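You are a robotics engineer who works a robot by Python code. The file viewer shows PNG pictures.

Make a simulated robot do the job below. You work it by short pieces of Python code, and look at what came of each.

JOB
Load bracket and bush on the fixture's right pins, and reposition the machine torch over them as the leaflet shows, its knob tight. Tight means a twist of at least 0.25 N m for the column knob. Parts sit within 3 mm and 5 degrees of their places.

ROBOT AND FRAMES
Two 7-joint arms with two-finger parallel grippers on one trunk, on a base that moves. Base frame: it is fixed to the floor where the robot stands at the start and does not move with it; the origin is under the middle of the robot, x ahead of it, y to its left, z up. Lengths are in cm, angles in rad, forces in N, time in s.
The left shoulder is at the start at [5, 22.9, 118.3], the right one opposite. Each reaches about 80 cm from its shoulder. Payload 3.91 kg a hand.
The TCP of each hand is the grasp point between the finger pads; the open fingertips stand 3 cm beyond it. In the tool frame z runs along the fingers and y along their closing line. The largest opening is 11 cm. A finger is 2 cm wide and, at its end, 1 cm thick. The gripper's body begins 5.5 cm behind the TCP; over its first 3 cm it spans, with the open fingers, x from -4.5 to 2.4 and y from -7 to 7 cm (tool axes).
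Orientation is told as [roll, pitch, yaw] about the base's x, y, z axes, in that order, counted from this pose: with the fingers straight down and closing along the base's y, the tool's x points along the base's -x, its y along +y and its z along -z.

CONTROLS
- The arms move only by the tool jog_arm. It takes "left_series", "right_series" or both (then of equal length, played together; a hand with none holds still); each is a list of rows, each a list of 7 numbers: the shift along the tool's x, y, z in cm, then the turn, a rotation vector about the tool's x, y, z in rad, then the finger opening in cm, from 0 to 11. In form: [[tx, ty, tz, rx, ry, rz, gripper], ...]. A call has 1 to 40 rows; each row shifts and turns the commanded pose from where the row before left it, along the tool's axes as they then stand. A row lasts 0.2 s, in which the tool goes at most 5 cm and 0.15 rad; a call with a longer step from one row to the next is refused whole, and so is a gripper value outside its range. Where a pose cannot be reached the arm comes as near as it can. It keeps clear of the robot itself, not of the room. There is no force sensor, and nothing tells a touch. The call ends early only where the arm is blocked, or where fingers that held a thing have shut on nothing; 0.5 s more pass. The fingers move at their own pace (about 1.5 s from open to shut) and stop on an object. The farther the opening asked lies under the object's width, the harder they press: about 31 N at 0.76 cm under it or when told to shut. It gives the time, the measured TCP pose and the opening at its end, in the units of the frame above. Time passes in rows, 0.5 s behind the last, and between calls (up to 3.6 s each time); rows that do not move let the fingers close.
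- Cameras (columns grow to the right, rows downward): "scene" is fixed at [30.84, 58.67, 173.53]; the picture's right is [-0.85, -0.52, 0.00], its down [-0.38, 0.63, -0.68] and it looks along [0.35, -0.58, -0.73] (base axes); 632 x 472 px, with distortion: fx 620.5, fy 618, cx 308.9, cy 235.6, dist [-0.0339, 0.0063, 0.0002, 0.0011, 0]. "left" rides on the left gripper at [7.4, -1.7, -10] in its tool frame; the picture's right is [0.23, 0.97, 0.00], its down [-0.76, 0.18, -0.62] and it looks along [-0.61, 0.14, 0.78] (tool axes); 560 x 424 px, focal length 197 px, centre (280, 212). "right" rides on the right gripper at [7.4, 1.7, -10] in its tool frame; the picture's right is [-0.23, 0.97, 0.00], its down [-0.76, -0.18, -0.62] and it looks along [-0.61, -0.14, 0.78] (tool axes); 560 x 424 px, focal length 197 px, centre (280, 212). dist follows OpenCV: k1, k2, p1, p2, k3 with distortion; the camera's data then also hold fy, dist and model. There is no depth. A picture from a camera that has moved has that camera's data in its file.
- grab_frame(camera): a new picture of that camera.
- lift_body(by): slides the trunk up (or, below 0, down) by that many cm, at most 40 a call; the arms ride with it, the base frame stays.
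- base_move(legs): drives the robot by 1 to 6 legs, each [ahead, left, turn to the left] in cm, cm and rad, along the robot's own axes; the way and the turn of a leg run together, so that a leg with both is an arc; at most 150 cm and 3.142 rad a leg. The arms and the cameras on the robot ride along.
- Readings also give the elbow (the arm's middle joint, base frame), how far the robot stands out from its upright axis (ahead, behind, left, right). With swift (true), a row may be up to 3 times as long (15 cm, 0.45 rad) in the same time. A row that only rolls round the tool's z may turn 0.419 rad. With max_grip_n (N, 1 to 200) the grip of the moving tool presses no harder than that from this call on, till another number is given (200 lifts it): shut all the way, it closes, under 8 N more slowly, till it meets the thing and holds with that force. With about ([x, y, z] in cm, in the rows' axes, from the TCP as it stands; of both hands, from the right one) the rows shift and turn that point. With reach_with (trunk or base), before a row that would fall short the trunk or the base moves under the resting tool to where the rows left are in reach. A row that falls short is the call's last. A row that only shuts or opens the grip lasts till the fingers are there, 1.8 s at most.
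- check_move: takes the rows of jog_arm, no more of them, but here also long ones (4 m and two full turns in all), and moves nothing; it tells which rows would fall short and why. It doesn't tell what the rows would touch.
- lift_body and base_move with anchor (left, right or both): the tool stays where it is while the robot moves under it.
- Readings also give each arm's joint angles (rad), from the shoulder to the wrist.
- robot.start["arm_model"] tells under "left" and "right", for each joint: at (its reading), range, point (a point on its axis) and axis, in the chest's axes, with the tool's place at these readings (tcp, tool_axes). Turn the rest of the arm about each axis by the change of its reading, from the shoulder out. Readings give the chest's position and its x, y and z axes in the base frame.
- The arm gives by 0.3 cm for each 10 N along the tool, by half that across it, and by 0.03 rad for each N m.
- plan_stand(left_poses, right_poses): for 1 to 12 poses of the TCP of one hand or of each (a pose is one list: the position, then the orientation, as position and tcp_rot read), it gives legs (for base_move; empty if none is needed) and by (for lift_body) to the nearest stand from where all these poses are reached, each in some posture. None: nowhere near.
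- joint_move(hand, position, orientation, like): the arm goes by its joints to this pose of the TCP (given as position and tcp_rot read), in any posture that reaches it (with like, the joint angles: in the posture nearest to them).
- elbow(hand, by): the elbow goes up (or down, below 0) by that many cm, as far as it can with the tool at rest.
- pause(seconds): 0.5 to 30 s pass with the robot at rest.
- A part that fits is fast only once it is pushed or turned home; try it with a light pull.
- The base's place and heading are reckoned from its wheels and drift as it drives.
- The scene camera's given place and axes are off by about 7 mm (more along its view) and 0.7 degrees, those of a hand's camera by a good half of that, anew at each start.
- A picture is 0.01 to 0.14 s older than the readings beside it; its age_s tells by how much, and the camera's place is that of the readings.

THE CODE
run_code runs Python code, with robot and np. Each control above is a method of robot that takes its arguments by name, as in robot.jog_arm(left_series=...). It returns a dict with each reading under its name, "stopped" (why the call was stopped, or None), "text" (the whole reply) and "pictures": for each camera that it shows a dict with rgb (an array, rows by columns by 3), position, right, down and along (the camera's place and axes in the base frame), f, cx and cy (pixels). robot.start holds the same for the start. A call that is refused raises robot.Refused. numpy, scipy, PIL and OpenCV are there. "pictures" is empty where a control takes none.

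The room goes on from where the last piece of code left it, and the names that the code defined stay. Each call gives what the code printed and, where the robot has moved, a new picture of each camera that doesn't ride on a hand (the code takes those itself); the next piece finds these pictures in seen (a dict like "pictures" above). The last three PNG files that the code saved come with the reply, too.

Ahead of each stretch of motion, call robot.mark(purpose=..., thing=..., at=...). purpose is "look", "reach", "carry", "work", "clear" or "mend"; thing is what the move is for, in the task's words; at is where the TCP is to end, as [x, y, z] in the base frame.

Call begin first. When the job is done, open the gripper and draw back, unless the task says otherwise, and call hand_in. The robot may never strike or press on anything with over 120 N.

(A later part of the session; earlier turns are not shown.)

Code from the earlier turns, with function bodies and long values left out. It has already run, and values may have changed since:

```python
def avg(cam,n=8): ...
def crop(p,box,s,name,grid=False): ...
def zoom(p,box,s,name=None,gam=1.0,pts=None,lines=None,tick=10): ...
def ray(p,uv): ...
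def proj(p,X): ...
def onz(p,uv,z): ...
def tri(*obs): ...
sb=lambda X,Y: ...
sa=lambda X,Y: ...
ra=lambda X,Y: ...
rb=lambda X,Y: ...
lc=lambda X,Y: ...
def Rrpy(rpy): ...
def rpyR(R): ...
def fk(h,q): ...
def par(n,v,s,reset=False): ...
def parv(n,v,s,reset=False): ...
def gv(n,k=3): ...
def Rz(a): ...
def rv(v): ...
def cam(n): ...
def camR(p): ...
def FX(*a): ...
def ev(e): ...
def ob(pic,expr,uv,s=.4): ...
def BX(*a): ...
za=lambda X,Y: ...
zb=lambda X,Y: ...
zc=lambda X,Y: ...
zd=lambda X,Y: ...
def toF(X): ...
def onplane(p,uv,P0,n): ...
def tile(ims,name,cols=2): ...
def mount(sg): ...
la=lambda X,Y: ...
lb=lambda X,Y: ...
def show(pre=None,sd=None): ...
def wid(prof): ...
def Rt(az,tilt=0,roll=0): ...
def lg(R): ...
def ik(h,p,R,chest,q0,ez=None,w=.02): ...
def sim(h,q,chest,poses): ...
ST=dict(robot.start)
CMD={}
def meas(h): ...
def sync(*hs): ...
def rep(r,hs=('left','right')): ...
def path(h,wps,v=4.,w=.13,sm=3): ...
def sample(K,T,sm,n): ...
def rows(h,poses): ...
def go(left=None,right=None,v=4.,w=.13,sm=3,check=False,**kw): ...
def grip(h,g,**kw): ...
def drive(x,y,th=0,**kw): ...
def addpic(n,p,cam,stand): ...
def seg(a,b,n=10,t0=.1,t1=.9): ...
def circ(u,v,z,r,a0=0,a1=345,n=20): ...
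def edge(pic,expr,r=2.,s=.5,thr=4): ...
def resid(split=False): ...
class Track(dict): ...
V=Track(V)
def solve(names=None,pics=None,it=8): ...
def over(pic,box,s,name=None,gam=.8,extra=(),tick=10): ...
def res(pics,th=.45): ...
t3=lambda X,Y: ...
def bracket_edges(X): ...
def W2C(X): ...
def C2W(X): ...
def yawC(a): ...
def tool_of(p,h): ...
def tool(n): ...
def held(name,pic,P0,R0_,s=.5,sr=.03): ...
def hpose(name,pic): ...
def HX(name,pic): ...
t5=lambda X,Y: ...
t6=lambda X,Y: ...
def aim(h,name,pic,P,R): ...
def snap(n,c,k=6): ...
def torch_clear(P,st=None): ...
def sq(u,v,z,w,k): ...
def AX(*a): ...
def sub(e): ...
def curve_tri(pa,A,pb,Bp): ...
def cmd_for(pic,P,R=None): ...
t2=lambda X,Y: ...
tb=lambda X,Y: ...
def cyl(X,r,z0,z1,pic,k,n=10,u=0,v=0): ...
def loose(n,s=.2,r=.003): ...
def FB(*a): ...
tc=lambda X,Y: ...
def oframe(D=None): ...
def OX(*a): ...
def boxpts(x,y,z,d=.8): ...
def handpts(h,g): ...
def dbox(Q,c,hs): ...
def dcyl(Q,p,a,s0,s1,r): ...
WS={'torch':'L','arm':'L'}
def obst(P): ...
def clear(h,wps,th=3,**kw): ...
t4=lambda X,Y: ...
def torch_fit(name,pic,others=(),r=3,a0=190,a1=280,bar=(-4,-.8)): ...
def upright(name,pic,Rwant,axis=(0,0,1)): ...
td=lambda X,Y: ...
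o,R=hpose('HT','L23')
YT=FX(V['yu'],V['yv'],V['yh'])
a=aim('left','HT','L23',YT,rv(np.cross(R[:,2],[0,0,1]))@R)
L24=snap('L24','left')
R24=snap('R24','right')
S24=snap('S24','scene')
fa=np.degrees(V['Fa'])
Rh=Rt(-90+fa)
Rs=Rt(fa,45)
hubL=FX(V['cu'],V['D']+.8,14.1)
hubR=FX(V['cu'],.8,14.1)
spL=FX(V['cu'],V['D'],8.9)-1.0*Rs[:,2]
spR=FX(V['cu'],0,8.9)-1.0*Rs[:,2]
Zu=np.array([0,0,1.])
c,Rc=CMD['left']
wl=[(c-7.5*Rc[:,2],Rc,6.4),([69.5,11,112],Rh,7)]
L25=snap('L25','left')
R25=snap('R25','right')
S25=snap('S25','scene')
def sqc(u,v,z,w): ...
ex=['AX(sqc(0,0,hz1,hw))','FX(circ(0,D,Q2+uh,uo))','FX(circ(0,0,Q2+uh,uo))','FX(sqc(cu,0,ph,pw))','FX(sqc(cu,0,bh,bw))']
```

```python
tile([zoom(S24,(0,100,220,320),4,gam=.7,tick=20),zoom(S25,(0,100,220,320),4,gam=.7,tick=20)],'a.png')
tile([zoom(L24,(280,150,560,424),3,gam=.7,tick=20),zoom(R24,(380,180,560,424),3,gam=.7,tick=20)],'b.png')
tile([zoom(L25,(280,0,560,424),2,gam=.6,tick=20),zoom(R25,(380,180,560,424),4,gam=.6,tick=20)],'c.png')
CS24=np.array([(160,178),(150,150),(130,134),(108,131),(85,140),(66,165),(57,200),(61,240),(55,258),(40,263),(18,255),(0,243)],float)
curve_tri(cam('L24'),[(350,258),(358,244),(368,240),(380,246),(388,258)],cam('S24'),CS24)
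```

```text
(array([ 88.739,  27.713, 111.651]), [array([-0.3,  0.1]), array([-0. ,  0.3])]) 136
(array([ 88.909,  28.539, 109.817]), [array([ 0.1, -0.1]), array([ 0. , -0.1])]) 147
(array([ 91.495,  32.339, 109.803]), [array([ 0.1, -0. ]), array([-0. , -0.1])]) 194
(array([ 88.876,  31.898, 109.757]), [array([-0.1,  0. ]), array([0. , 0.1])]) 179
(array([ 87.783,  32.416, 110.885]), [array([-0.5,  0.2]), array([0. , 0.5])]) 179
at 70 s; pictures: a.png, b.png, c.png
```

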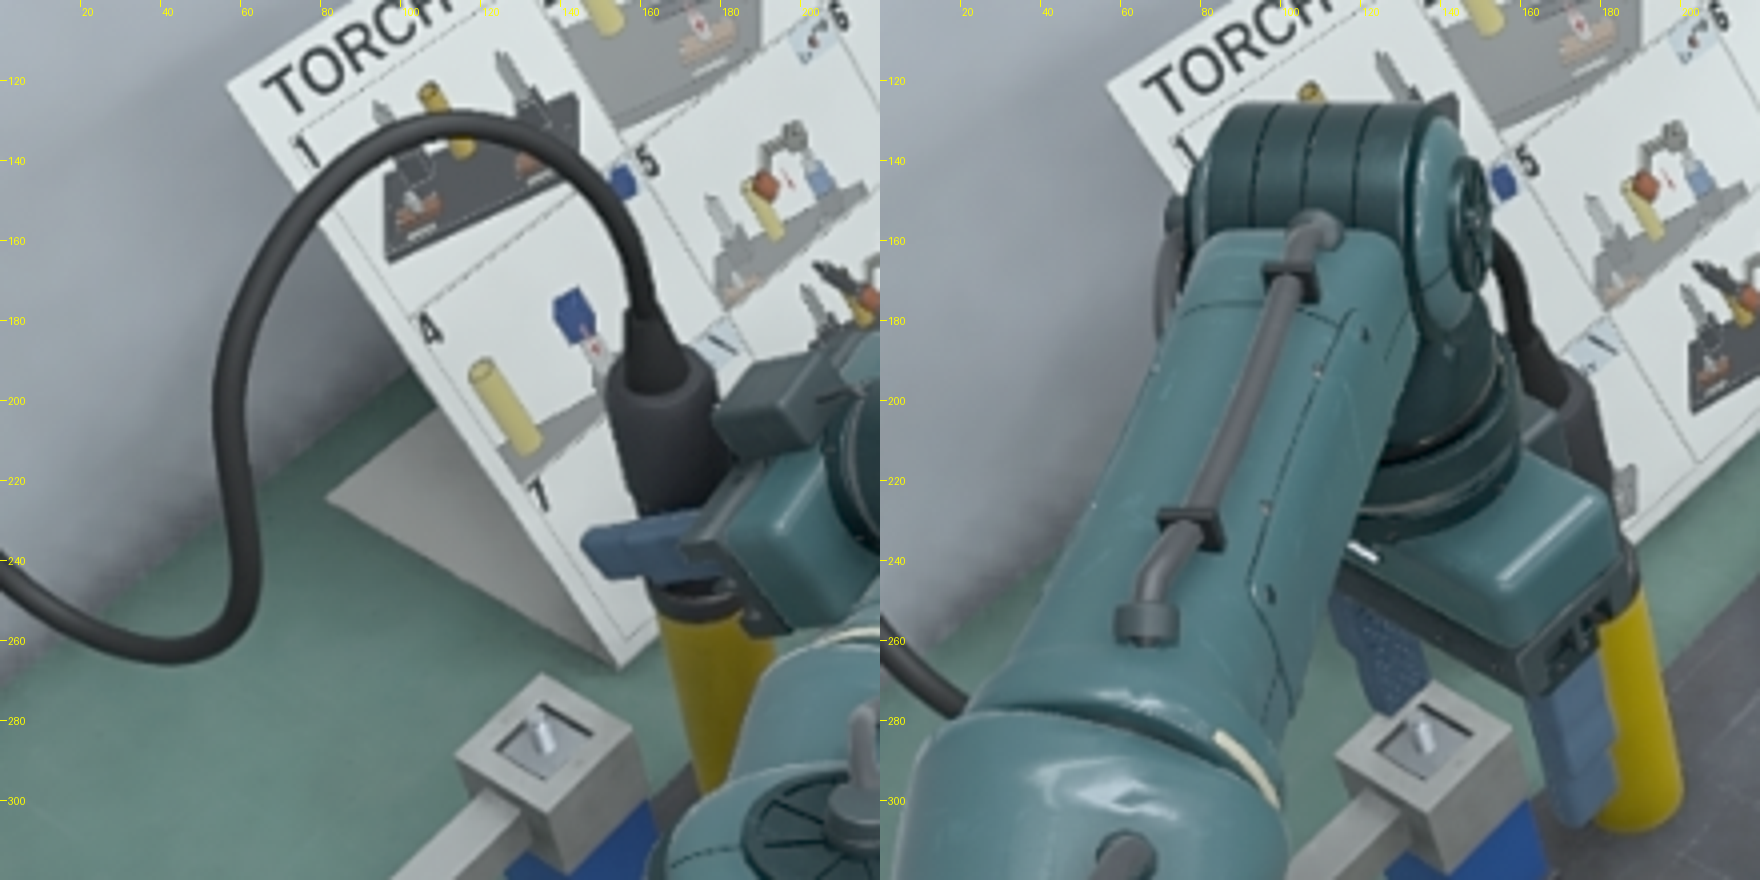

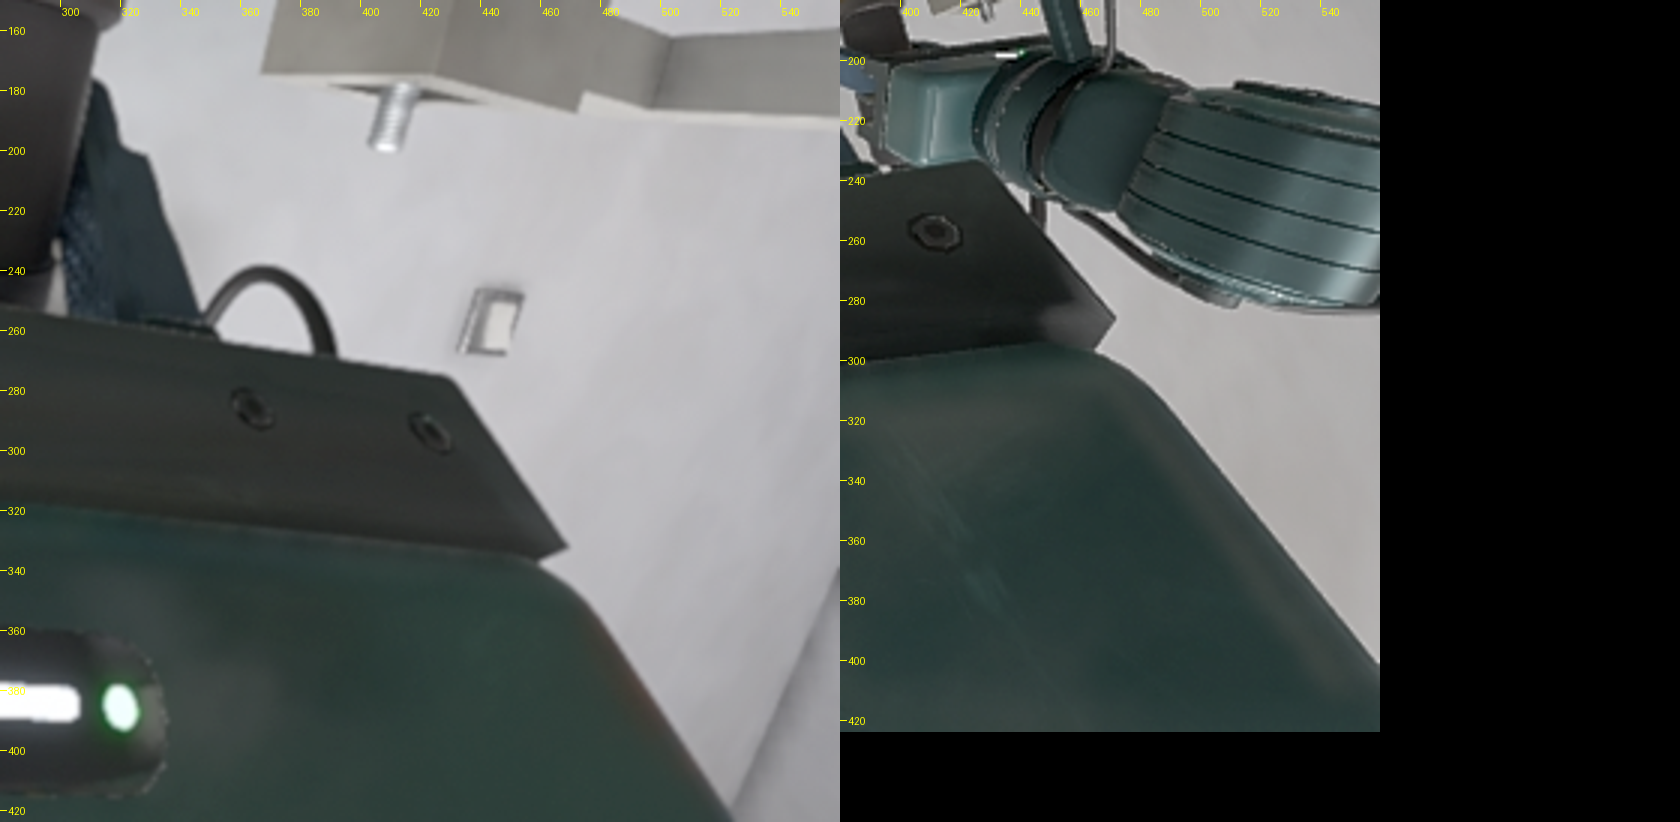

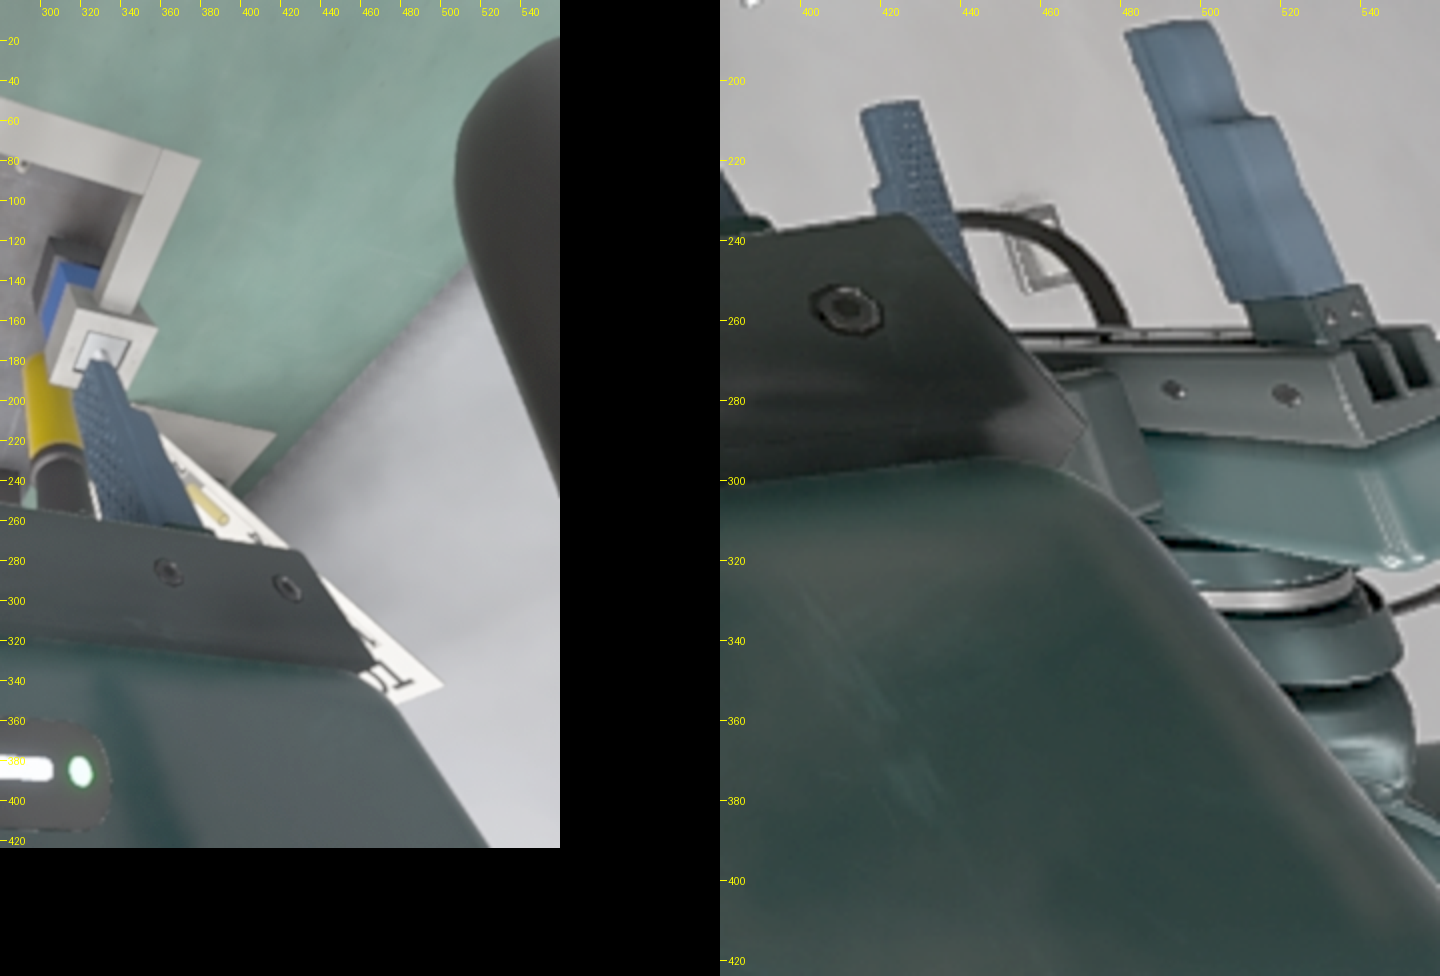

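```python
loose('L25');loose('R25')
parv('G',[V['A0'],V['A1'],0],[.1,.1,.1]);parv('Gr',[0,0,V['Aa']],.02)
def GX(*a): return FX(np.array([V['cu'],V['D'],12.5])+gv('G')+(np.array(a,float).reshape(-1,3).squeeze()-[0,0,12.5])@rv(gv('Gr')).T)
for e,uv in [('GX(-hw,hw,hz1)',(955,461)),('GX(hw,hw,hz1)',(1079,490)),('GX(-hw,-hw,hz1)',(913,575)),('GX(barw,barv+barw,barz)',(1142,240)),('FX(0,D,pinh)',(709,379)),('FX(pbu,D+pbv,sph)',(735,439)),('FX(scu,v1-si,0.1)',(874,246)),('FX(cu-bw,bw,0)',(812,699))]: ob('L25',e,t3(*uv),.7)
for e,uv in [('FX(scu,v0+si,0.1)',(431,77)),('FX(cu-bw,-bw,0)',(576,185)),('FX(cu-bw,bw,0)',(693,202)),('FX(u1,v0,0)',(467,296))]: ob('R25',e,t3(*uv),.6)
solve(['G','L25','R25','st5'])
for k in range(2):
    for e in ['GX(sq(0,0,hz1,hw,1))','GX(sq(0,0,hz1,hw,2))','GX(sq(0,0,hz1,hw,0))','GX(seg([barw,3,barz],[barw,9,barz]))','GX(seg([-9,barv+barw,barz],[0,barv+barw,barz]))','GX(seg([-9,barv-barw,barz],[-1,barv-barw,barz]))','FX(circ(0,D,pinh,prt))']: edge('L25',e,1.8)
    for i in range(4): edge('S25',f'GX(sq(0,0,hz1,hw,{i}))',1.2)
    for e in ['FX(seg([cu-pw,-pw,10],[cu-pw,-pw,ph]))','FX(seg([cu-pw,pw,10],[cu-pw,pw,ph]))','FX(sq(cu,0,bh,bw,0))','FX(sq(cu,0,0,bw,0))','FX(sq(cu,0,ph,pw,0))','FX(circ(0,0,Q2+uh,uo,-80,80))','FX(circ(0,D,Q2+uh,uo,-80,120))','cyl(FX,yo,1,11,"R25",1,8,yu,yv)','cyl(FX,yo,1,11,"R25",-1,8,yu,yv)','GX(sq(0,0,hz0,hw,0))','GX(sq(0,0,hz0,hw,3))','GX(seg([-hw,hw,hz0],[-hw,hw,12.3],5))','GX(seg([hw,-hw,hz0],[hw,-hw,hz1],6))']: edge('R25',e,1.5)
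    sd=solve()
show(['G','L25','R25','st5','pw','ph','h','bw','bh','cu','D'],sd);res(['L25','R25','S25'])
tile([over('L25',(190,0,400,210),4),over('R25',(180,50,420,200),4)],'a.png')
```

```text
D=26.011(0.037)  cu=12.032(0.023)  bw=2.357(0.009)  bh=5.423(0.026)  pw=1.240(0.007)  ph=14.121(0.035)  hw=2.263(0.007)  hi=1.288(0.023)  hz1=14.529(0.046)  hz0=10.659(0.053)  hr=1.253(0.006)  hr2=0.449(0.005)  hau=-1.396(0.012)  hav=3.812(0.015)  hbu=1.306(0.015)  hbv=-3.583(0.017)  st5_0=-0.118(0.177)  st5_1=-0.053(0.201)  st5_2=0.003(0.003)  L25_t0=0.112(0.148)  L25_t1=0.128(0.147)  L25_t2=0.097(0.066)  L25_r0=0.002(0.002)  L25_r1=0.002(0.002)  L25_r2=0.001(0.002)  R25_t0=-0.087(0.146)  R25_t1=-0.127(0.144)  R25_t2=-0.045(0.063)  R25_r0=-0.000(0.002)  R25_r1=0.000(0.002)  R25_r2=-0.000(0.002)  G0=-0.011(0.030)  G1=0.017(0.026)  G2=-0.003(0.047)  Gr0=-0.014(0.008)  Gr1=-0.019(0.008)  Gr2=-0.004(0.003)
R25 FX(u1,v0,0) [0.964 0.171]
L25 GX(sq(0,0,hz1,hw,2)) 8 -0.16 0.46
at 70 s; pictures: a.png
```

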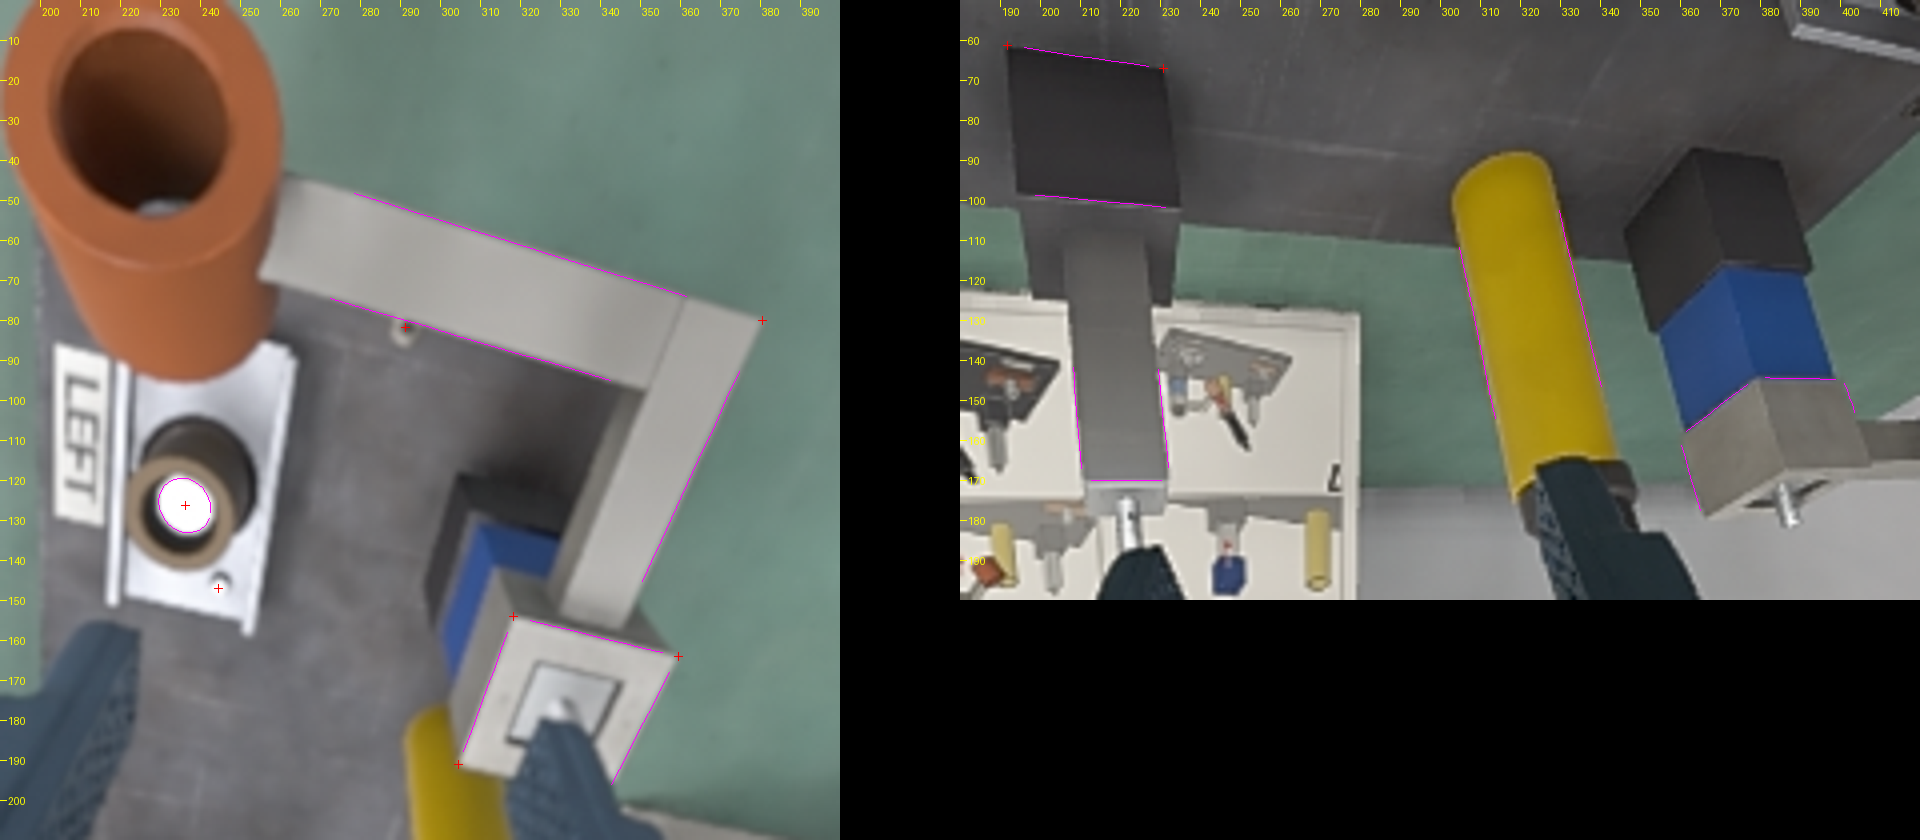

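```python
a=cmd_for('L25',FX(V['cu'],V['D']+1.0,14.05),Rh);print(a[0],rpyR(a[1]))
wl=[(a[0]+[0,0,6.8],a[1],7),(a[0],a[1],6.2,2.2)]
clear('left',wl);go(left=wl,v=3)
def lsnap(n,h,prev,s=.13):
    p=snap(n,h);parv(n+'_t',gv(prev+'_t'),s,True);parv(n+'_r',[0,0,0],.003);return p
L26=lsnap('L26','left','L25');R26=lsnap('R26','right','R25')
ex=['GX(sqc(0,0,hz1,hw))','FX(circ(0,D,Q2+uh,uo))','FX(sqc(cu,D,ph,pw))']
over('L26',(0,0,560,300),3,'a.png',extra=ex,tick=20);over('R26',(280,50,560,300),5,'b.png',extra=ex,tick=20)
```

```text
[ 80.812  25.201 101.93 ] [ 0.002 -0.    -1.601]
0 [ 2.2   0.68 -1.99  1.82  2.03 -1.47 -0.59] 0.0 [ 58.  51. 133.]
4 [ 2.01  0.57 -2.05  1.62  1.94 -1.34 -0.68] 0.0 [ 62.  48. 129.]
6 [ 1.98  0.56 -2.07  1.63  1.91 -1.3  -0.67] 0.0 [ 62.  47. 128.]
7 {('finger', 'colL'): (1.7, 6), ('finger', 'hub'): (0.7, 6), ('finger', 'arm'): (2.1, 5)}
t 72.9 stopped None base [31.88, 9.61, -0.004] chest [31.76, 9.4, 118.55]
  left [ 80.86  25.54 102.09] [0.001, 0.0, -1.599] g 6.25 dev [0.05 0.34 0.16] [0.    0.001 0.002] 
     q [1.979, 0.576, -2.063, 1.635, 1.906, -1.304, -0.665] el [62.01, 47.49, 128.52]
at 73 s; pictures: scene, a.png, b.png
```

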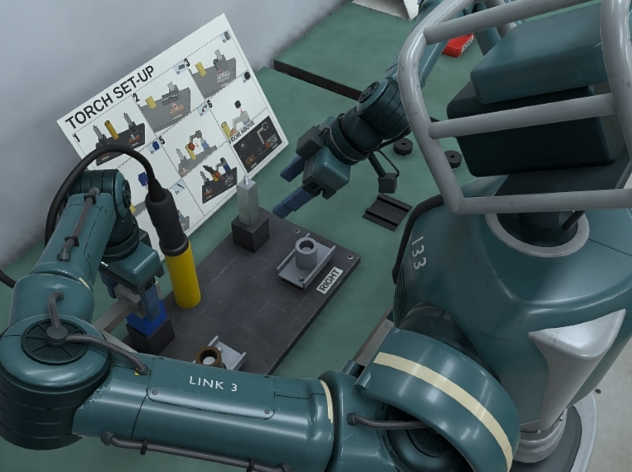

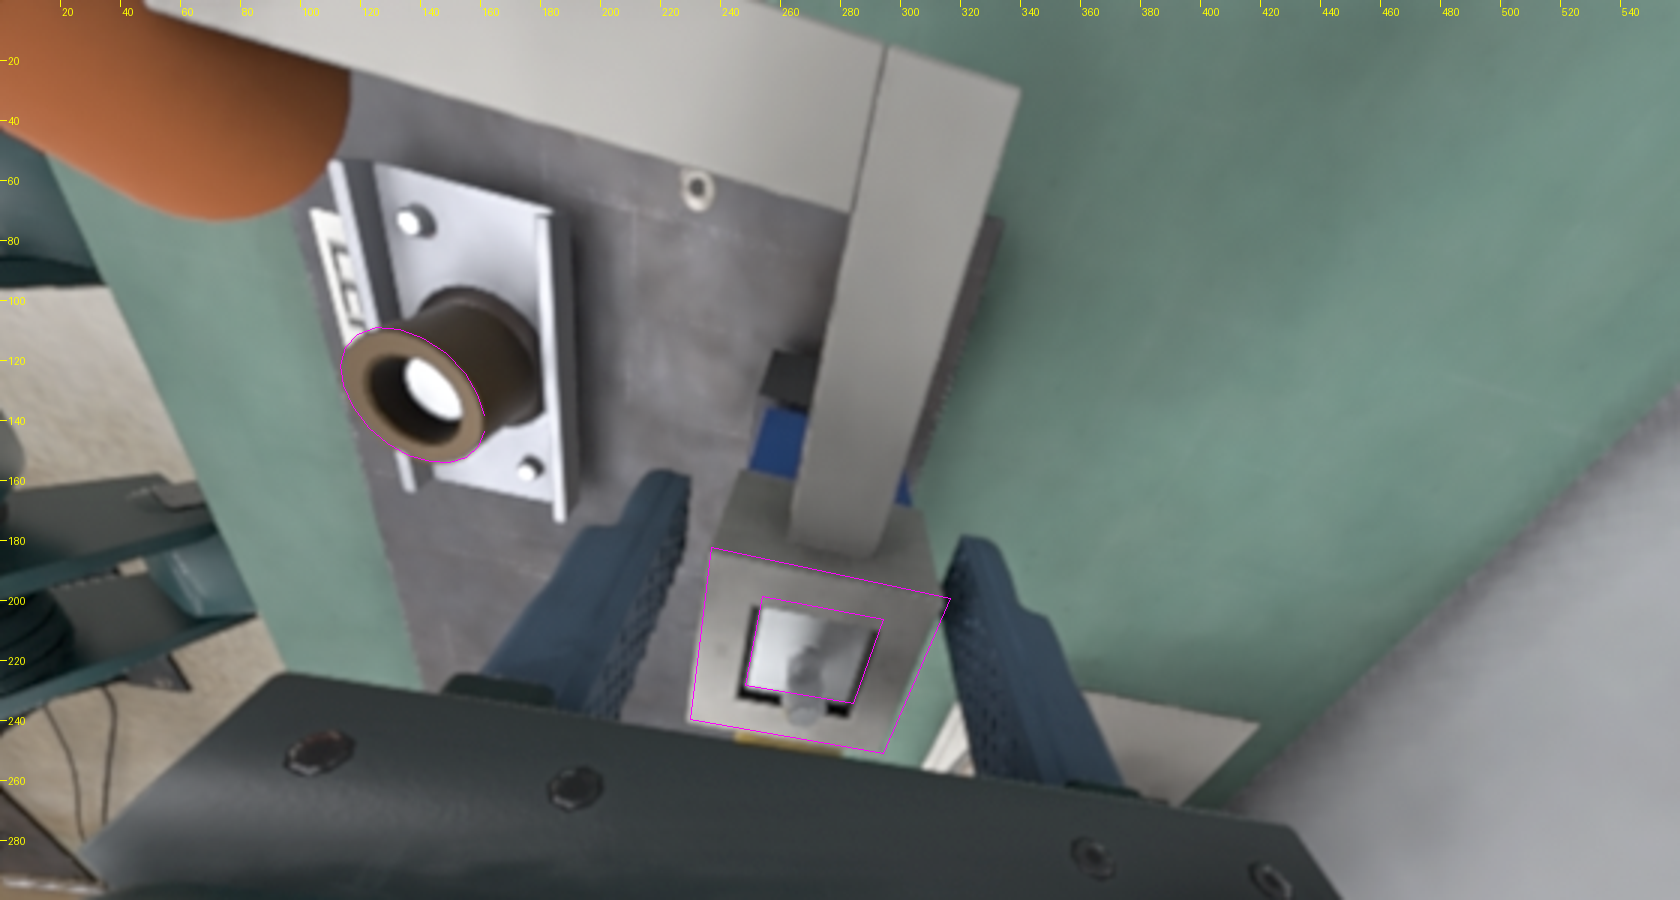

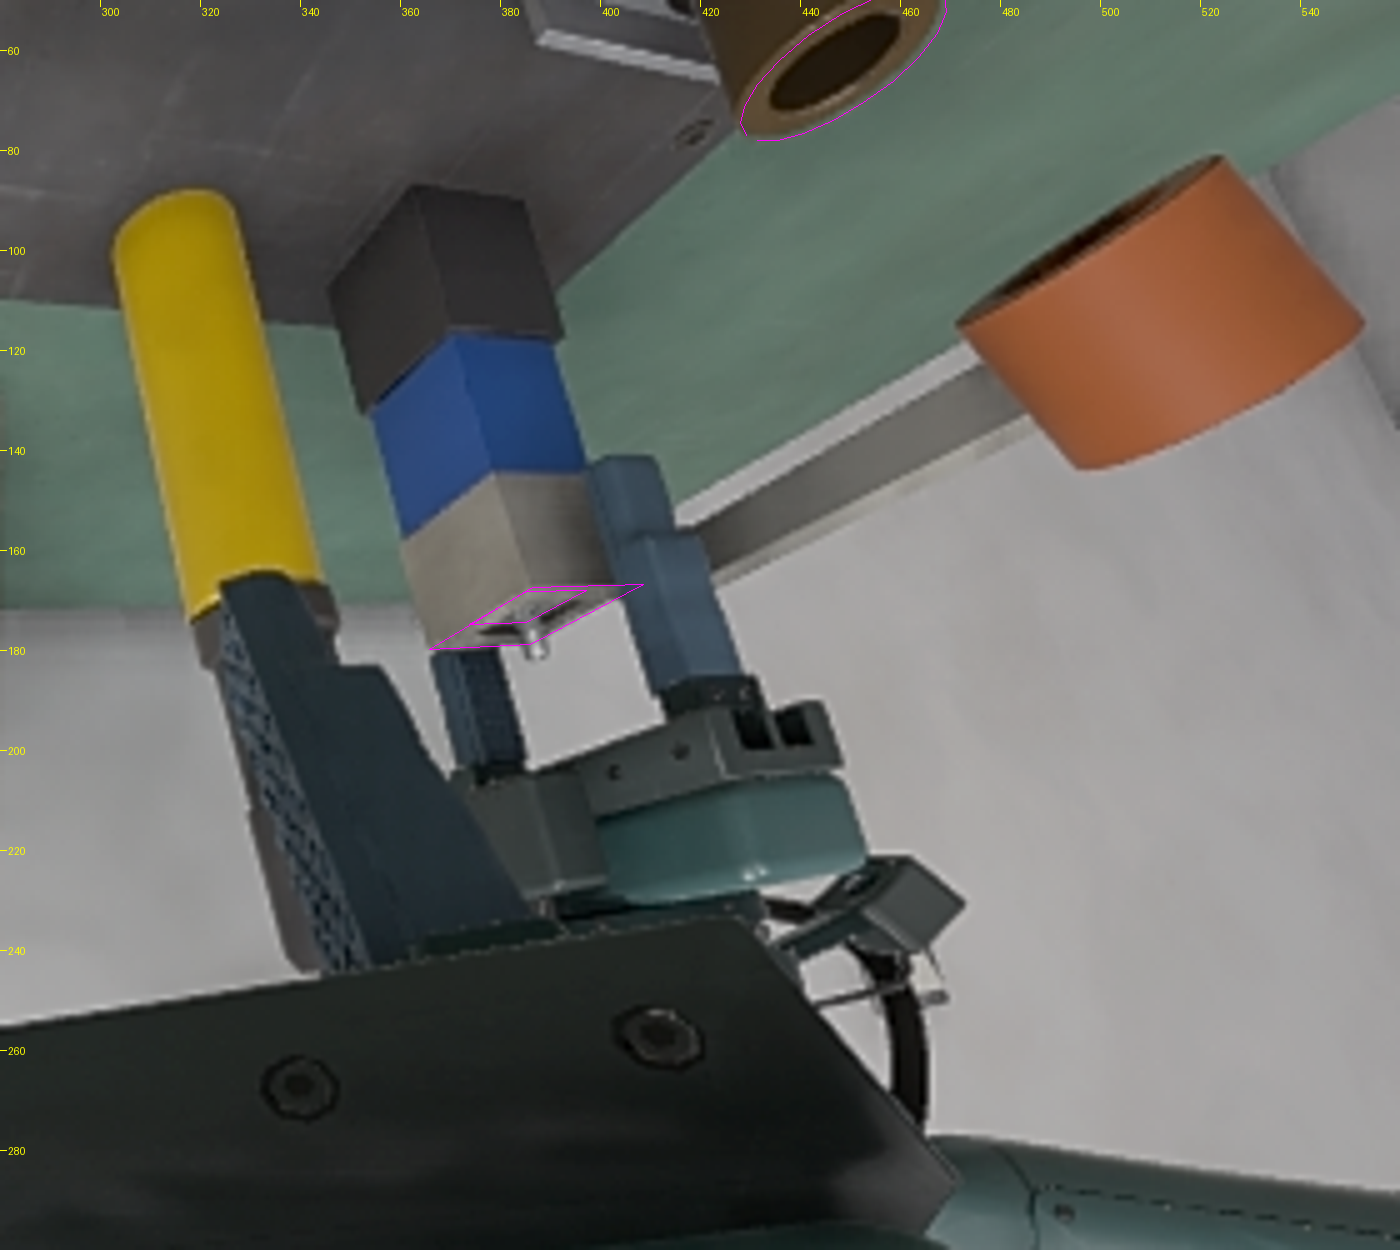

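```python
for e,uv in [('GX(barw,barv+barw,barz)',(1022,90)),('GX(-barw,barv-barw,barz)',(850,213)),('FX(0,D,pinh)',(434,388)),('FX(pbu,D+pbv,sph)',(526,471)),('FX(pau,D+pav,sph)',(409,222)),('FX(scu,v1-si,0.1)',(697,189)),('FX(u1,v1,0)',(1005,221))]: ob('L26',e,t3(*uv),.7)
solve(['G','L26'])
def arm_edges(X): return [f'{X}(sq(0,0,hz1,hw,1))',f'{X}(sq(0,0,hz1,hw,2))',f'{X}(sq(0,0,hz1,hw,0))',f'{X}(seg([barw,3,barz],[barw,9,barz]))',f'{X}(seg([-barw,3,barz],[-barw,7.5,barz]))',f'{X}(seg([-2.5,barv+barw,barz],[.8,barv+barw,barz]))',f'{X}(seg([-8,barv-barw,barz],[-1,barv-barw,barz]))',f'{X}(seg([-hw,hw,hz0],[-hw,hw,hz1],6))']
for k in range(2):
    for e in arm_edges('GX')+['FX(circ(0,D,Q2+uh,ui))']: edge('L26',e,1.8)
    sd=solve()
show(['G','L26','h','bar'],sd);res(['L26']);t,R=tool('L26');print(toF(t+3*R[:,2])-[V['cu'],V['D'],0],lg(R@Rh.T))
if toF(t+3*R[:,2])[2]>V['hz0']+.2:
    grip('left',0)
    L27=lsnap('L27','left','L26');over('L27',(0,0,560,300),3,'a.png',extra=arm_edges('GX'),tick=20)
```

```text
hw=2.251(0.006)  hi=1.288(0.023)  hz1=14.544(0.045)  hz0=10.663(0.050)  barv=8.490(0.023)  barw=0.896(0.004)  barz=13.568(0.049)  hr=1.253(0.006)  hr2=0.449(0.005)  hau=-1.397(0.012)  hav=3.813(0.015)  hbu=1.306(0.015)  hbv=-3.583(0.017)  G0=-0.009(0.026)  G1=-0.002(0.024)  G2=-0.015(0.043)  Gr0=-0.023(0.006)  Gr1=-0.026(0.006)  Gr2=-0.001(0.002)  L26_t0=0.156(0.098)  L26_t1=0.152(0.097)  L26_t2=0.109(0.046)  L26_r0=0.001(0.002)  L26_r1=-0.001(0.002)  L26_r2=0.000(0.002)
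L26 GX(-barw,barv-barw,barz) [0.968 0.967]
L26 FX(0,D,pinh) [ 2.115 -0.417]
L26 GX(sq(0,0,hz1,hw,0)) 8 -0.31 0.41
L26 GX(seg([-barw,3,barz],[-barw,7.5,barz])) 10 0.56 0.15
L26 GX(seg([-8,barv-barw,barz],[-1,barv-barw,barz])) 10 0.35 0.3
L26 GX(seg([-hw,hw,hz0],[-hw,hw,hz1],6)) 6 0.39 0.25
L26 FX(circ(0,D,Q2+uh,ui)) 17 -0.4 0.72
[ 0.003  1.1   11.112] [0.001 0.001 0.003]
t 74.0 stopped None base [31.88, 9.61, -0.004] chest [31.76, 9.4, 118.55]
  left [ 80.83  25.54 102.1 ] [0.005, -0.001, -1.601] g 4.5 dev [0.02 0.34 0.17] [-0.001 -0.003 -0.   ] 
     q [1.981, 0.578, -2.063, 1.641, 1.901, -1.299, -0.661] el [61.9, 47.93, 128.18]
at 74 s; pictures: scene, a.png
```

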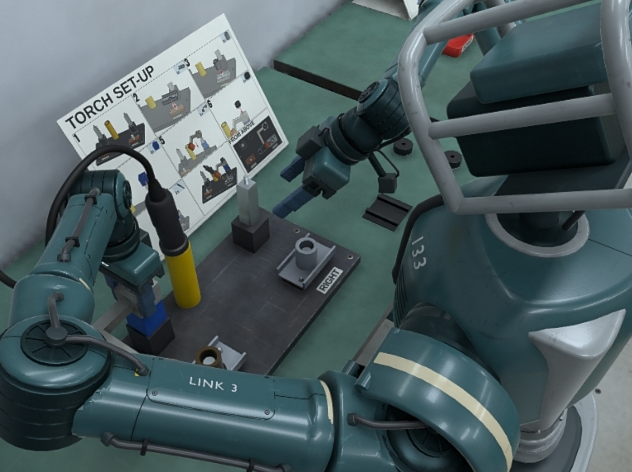

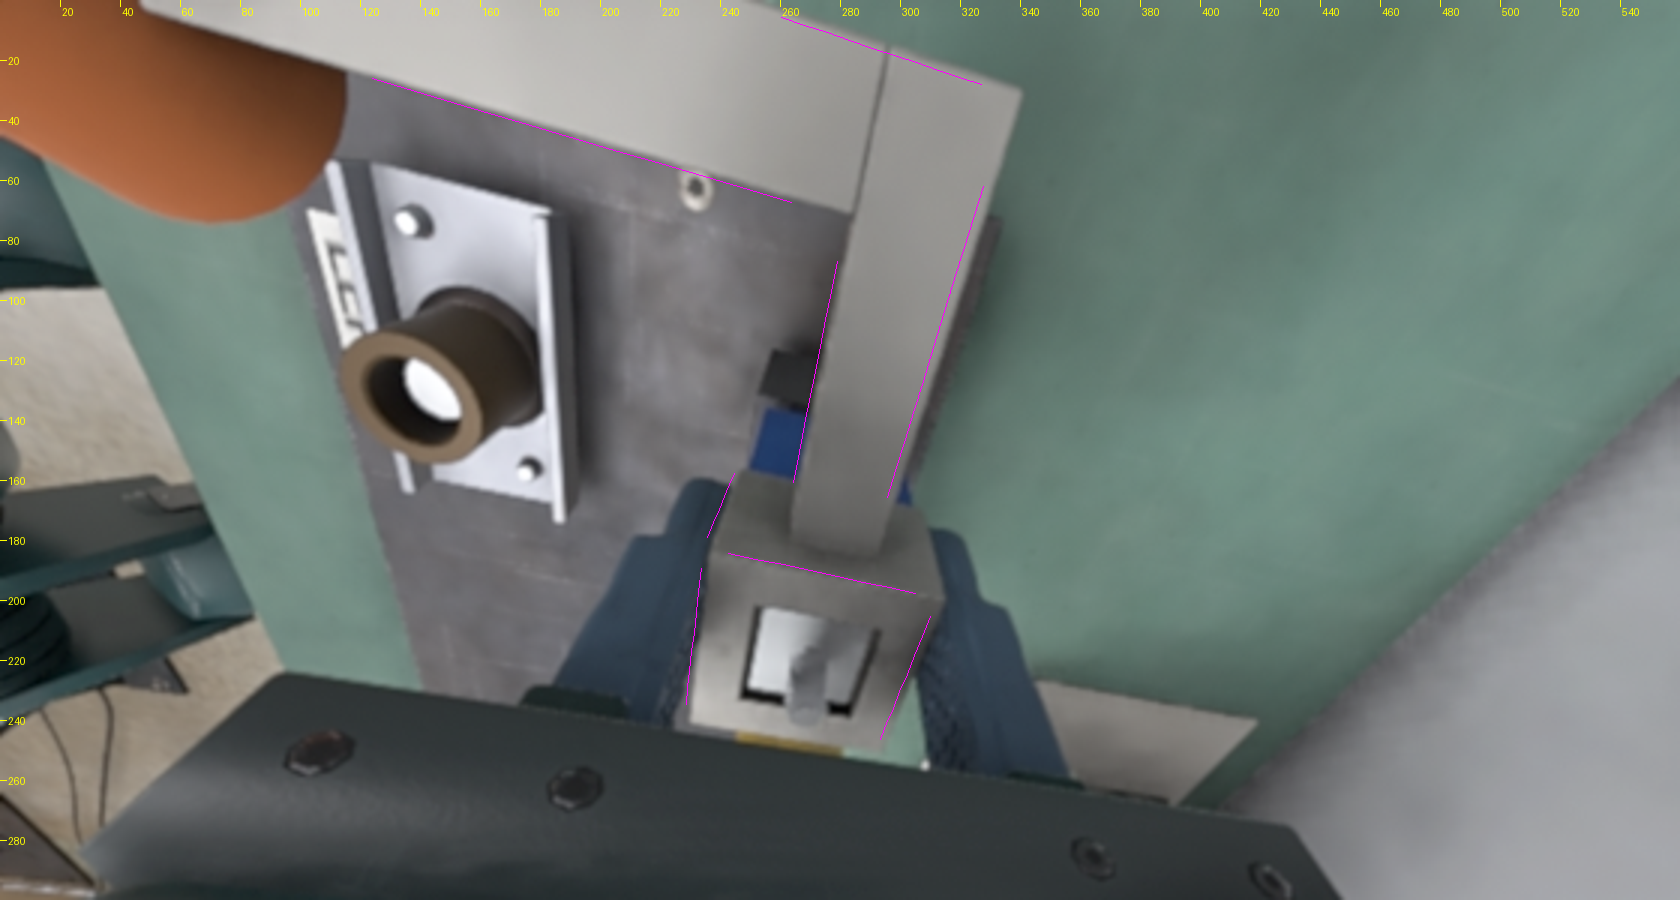

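```python
robot.mark(purpose='carry',thing='torch arm',at=[76,42,110])
c=CMD['left'][0].copy();HUBL=CMD['left']
go(left=[(c+[0,0,2.8],None)],v=1.2)
L28=lsnap('L28','left','L26');R28=lsnap('R28','right','R25')
d=np.dstack([L27['rgb'][...,1],L28['rgb'][...,1],L28['rgb'][...,1]])
zoom({'rgb':d},(0,0,400,280),3,'a.png',tick=20);zoom(R28,(280,50,560,300),4,'b.png',tick=20)
```

```text
t 75.5 stopped None base [31.88, 9.61, -0.004] chest [31.81, 9.39, 118.54]
  left [ 80.81  25.24 104.74] [0.001, -0.006, -1.598] g 4.5 dev [-0.    0.04  0.01] [-0.006  0.001  0.003] 
     q [2.016, 0.586, -2.026, 1.627, 1.937, -1.363, -0.677] el [61.44, 47.86, 128.99]
at 75 s; pictures: scene, a.png, b.png
```

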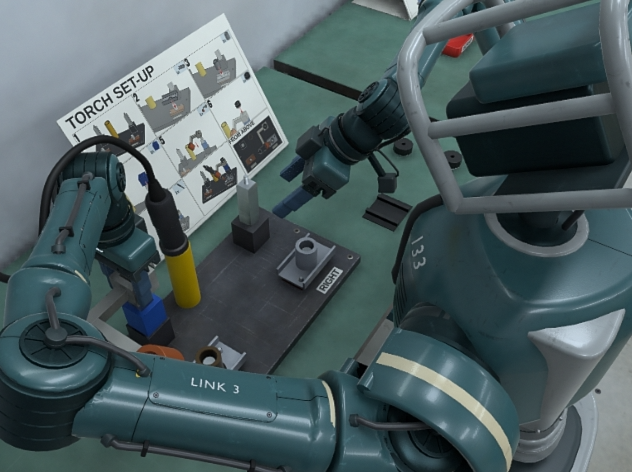

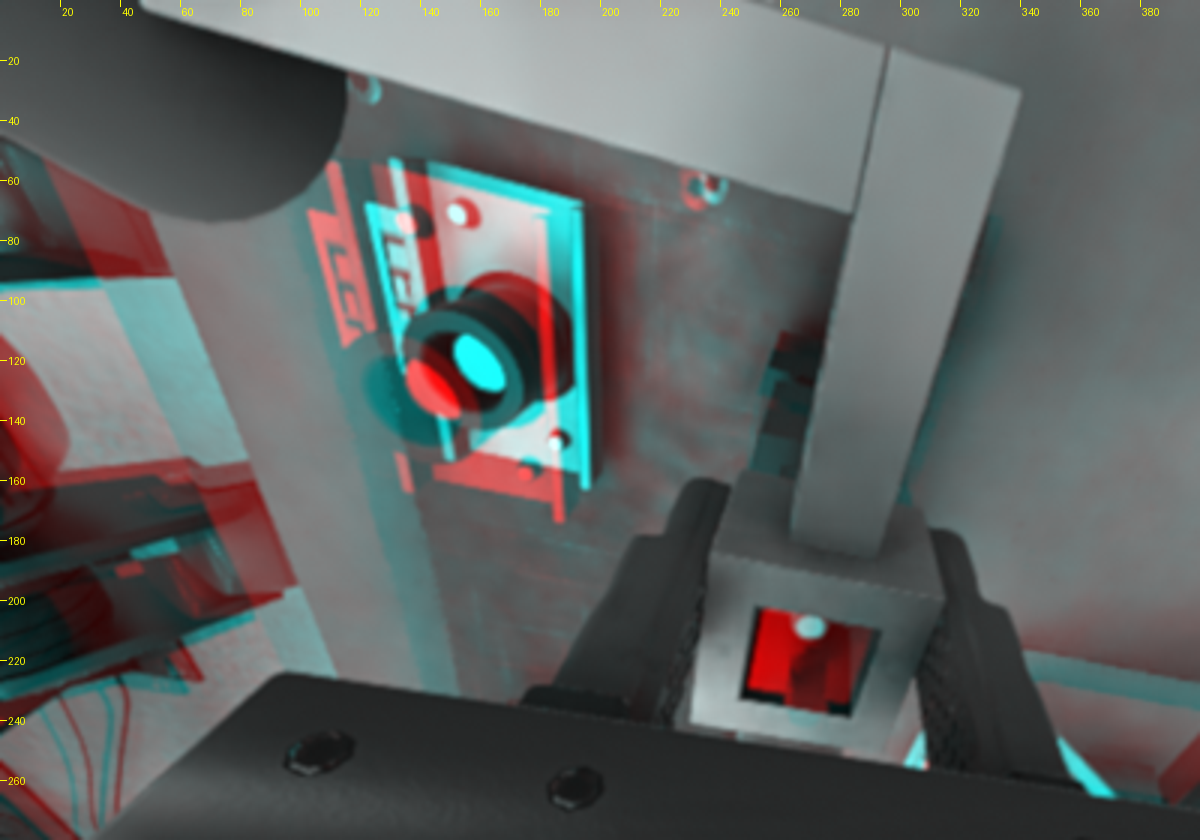

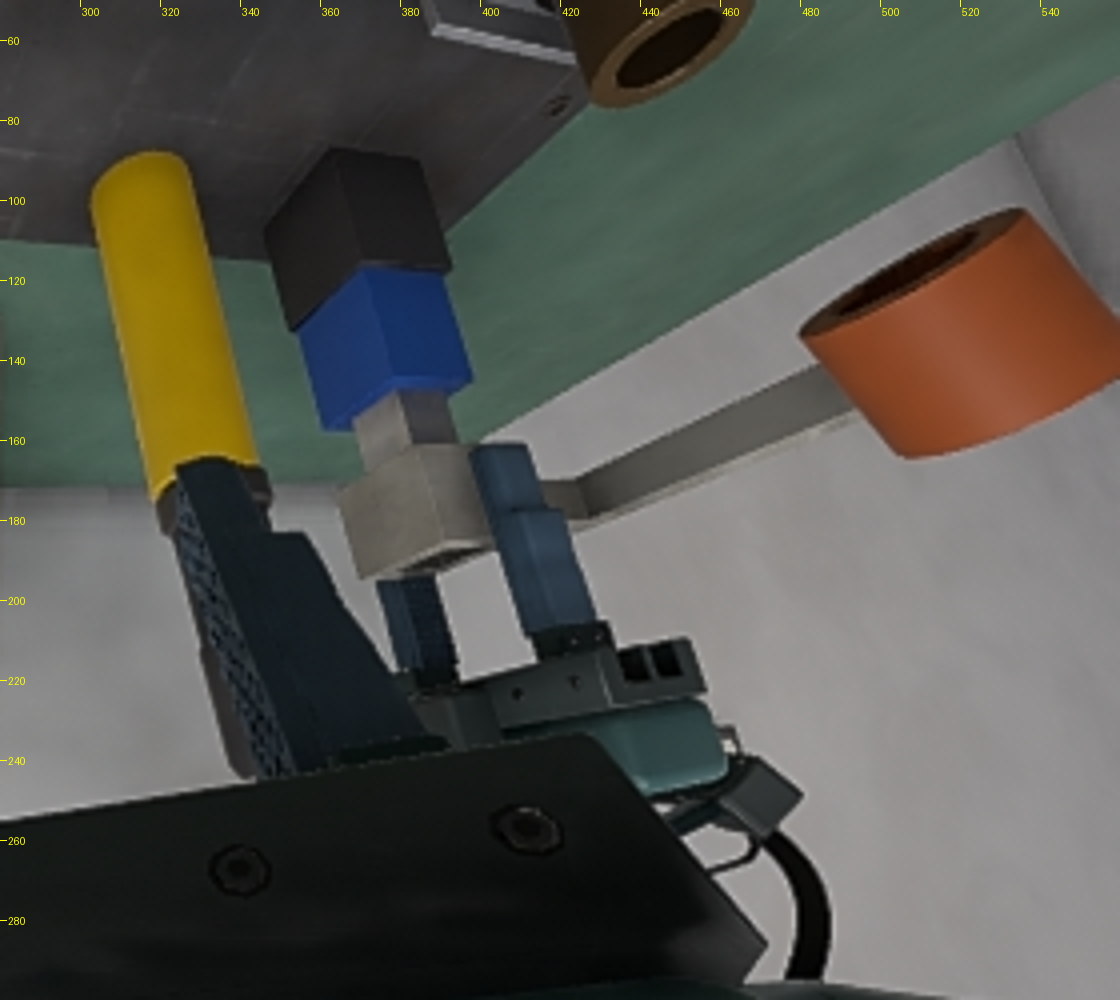

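```python
go(left=[(c+[0,0,7.8],None,None,1.8),([73,29,110],None),([73,42,110],None)],v=3.2)
WS['arm']=None
a=cmd_for('R25',spL,Rs)
robot.mark(purpose='reach',thing='blue spacer',at=list(map(float,a[0])))
wr=[([69,18,107],Rt(5,44),7),(a[0]-6.5*a[1][:,2],a[1],6.8)]
clear('right',wr+[(a[0],a[1],6.2)])
go(right=wr+[(a[0],a[1],6.2),(a[0]+[0,0,12],None),(a[0]+[-9,0,12],None)],check=True)
go(right=wr)
R29=lsnap('R29','right','R25',.2);L29=lsnap('L29','left','L26',.2)
ex=['FX(sqc(cu,D,hz0,hw))','FX(circ(0,D,Q2+uh,uo))','FX(sqc(cu,D,ph,pw))','FX(sqc(cu,D,0,bw))']
over('R29',(100,0,460,300),4,'a.png',extra=ex,tick=20);over('L29',(0,0,560,300),2,'b.png',extra=ex,tick=20)
```

```text
t 78.3 stopped None base [31.89, 9.61, -0.004] chest [31.79, 9.46, 118.45]
  left [ 73.05  42.29 109.89] [0.001, -0.004, -1.598] g 4.5 dev [ 0.05  0.29 -0.11] [-0.004  0.001  0.003] 
     q [2.283, 1.141, -2.096, 1.89, 1.88, -1.611, -0.915] el [48.58, 59.86, 127.21]
0 [ 2.07  0.71 -1.79  2.46 -1.96  1.21 -1.66] 0.0 [ 59. -32. 130.]
4 [ 1.99  0.03 -1.77  2.09 -2.    1.49 -1.14] 0.0 [ 65. -12. 131.]
8 [ 1.8  -0.27 -1.93  1.51 -2.09  1.39 -1.19] 0.0 [ 65.  -3. 125.]
10 [ 1.74 -0.29 -1.98  1.4  -2.13  1.32 -1.23] 0.0 [ 66.  -3. 123.]
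11 {('finger', 'colL'): (1.4, 10), ('finger', 'tube'): (2.9, 10), ('body', 'colL'): (1.8, 10), ('cam', 'bushL'): (3.0, 10)}
NOT MOVED 16 every row is in reach
t 81.1 stopped None base [31.88, 9.61, -0.004] chest [31.68, 9.51, 118.32]
  right [ 75.76  24.51 101.9 ] [0.001, -0.79, -0.031] g 6.93 dev [ 0.05  0.01 -0.19] [-0.001 -0.005 -0.002] 
     q [1.85, -0.281, -1.887, 1.562, -2.058, 1.438, -1.166] el [64.82, -2.85, 125.79]
at 81 s; pictures: scene, a.png, b.png
```

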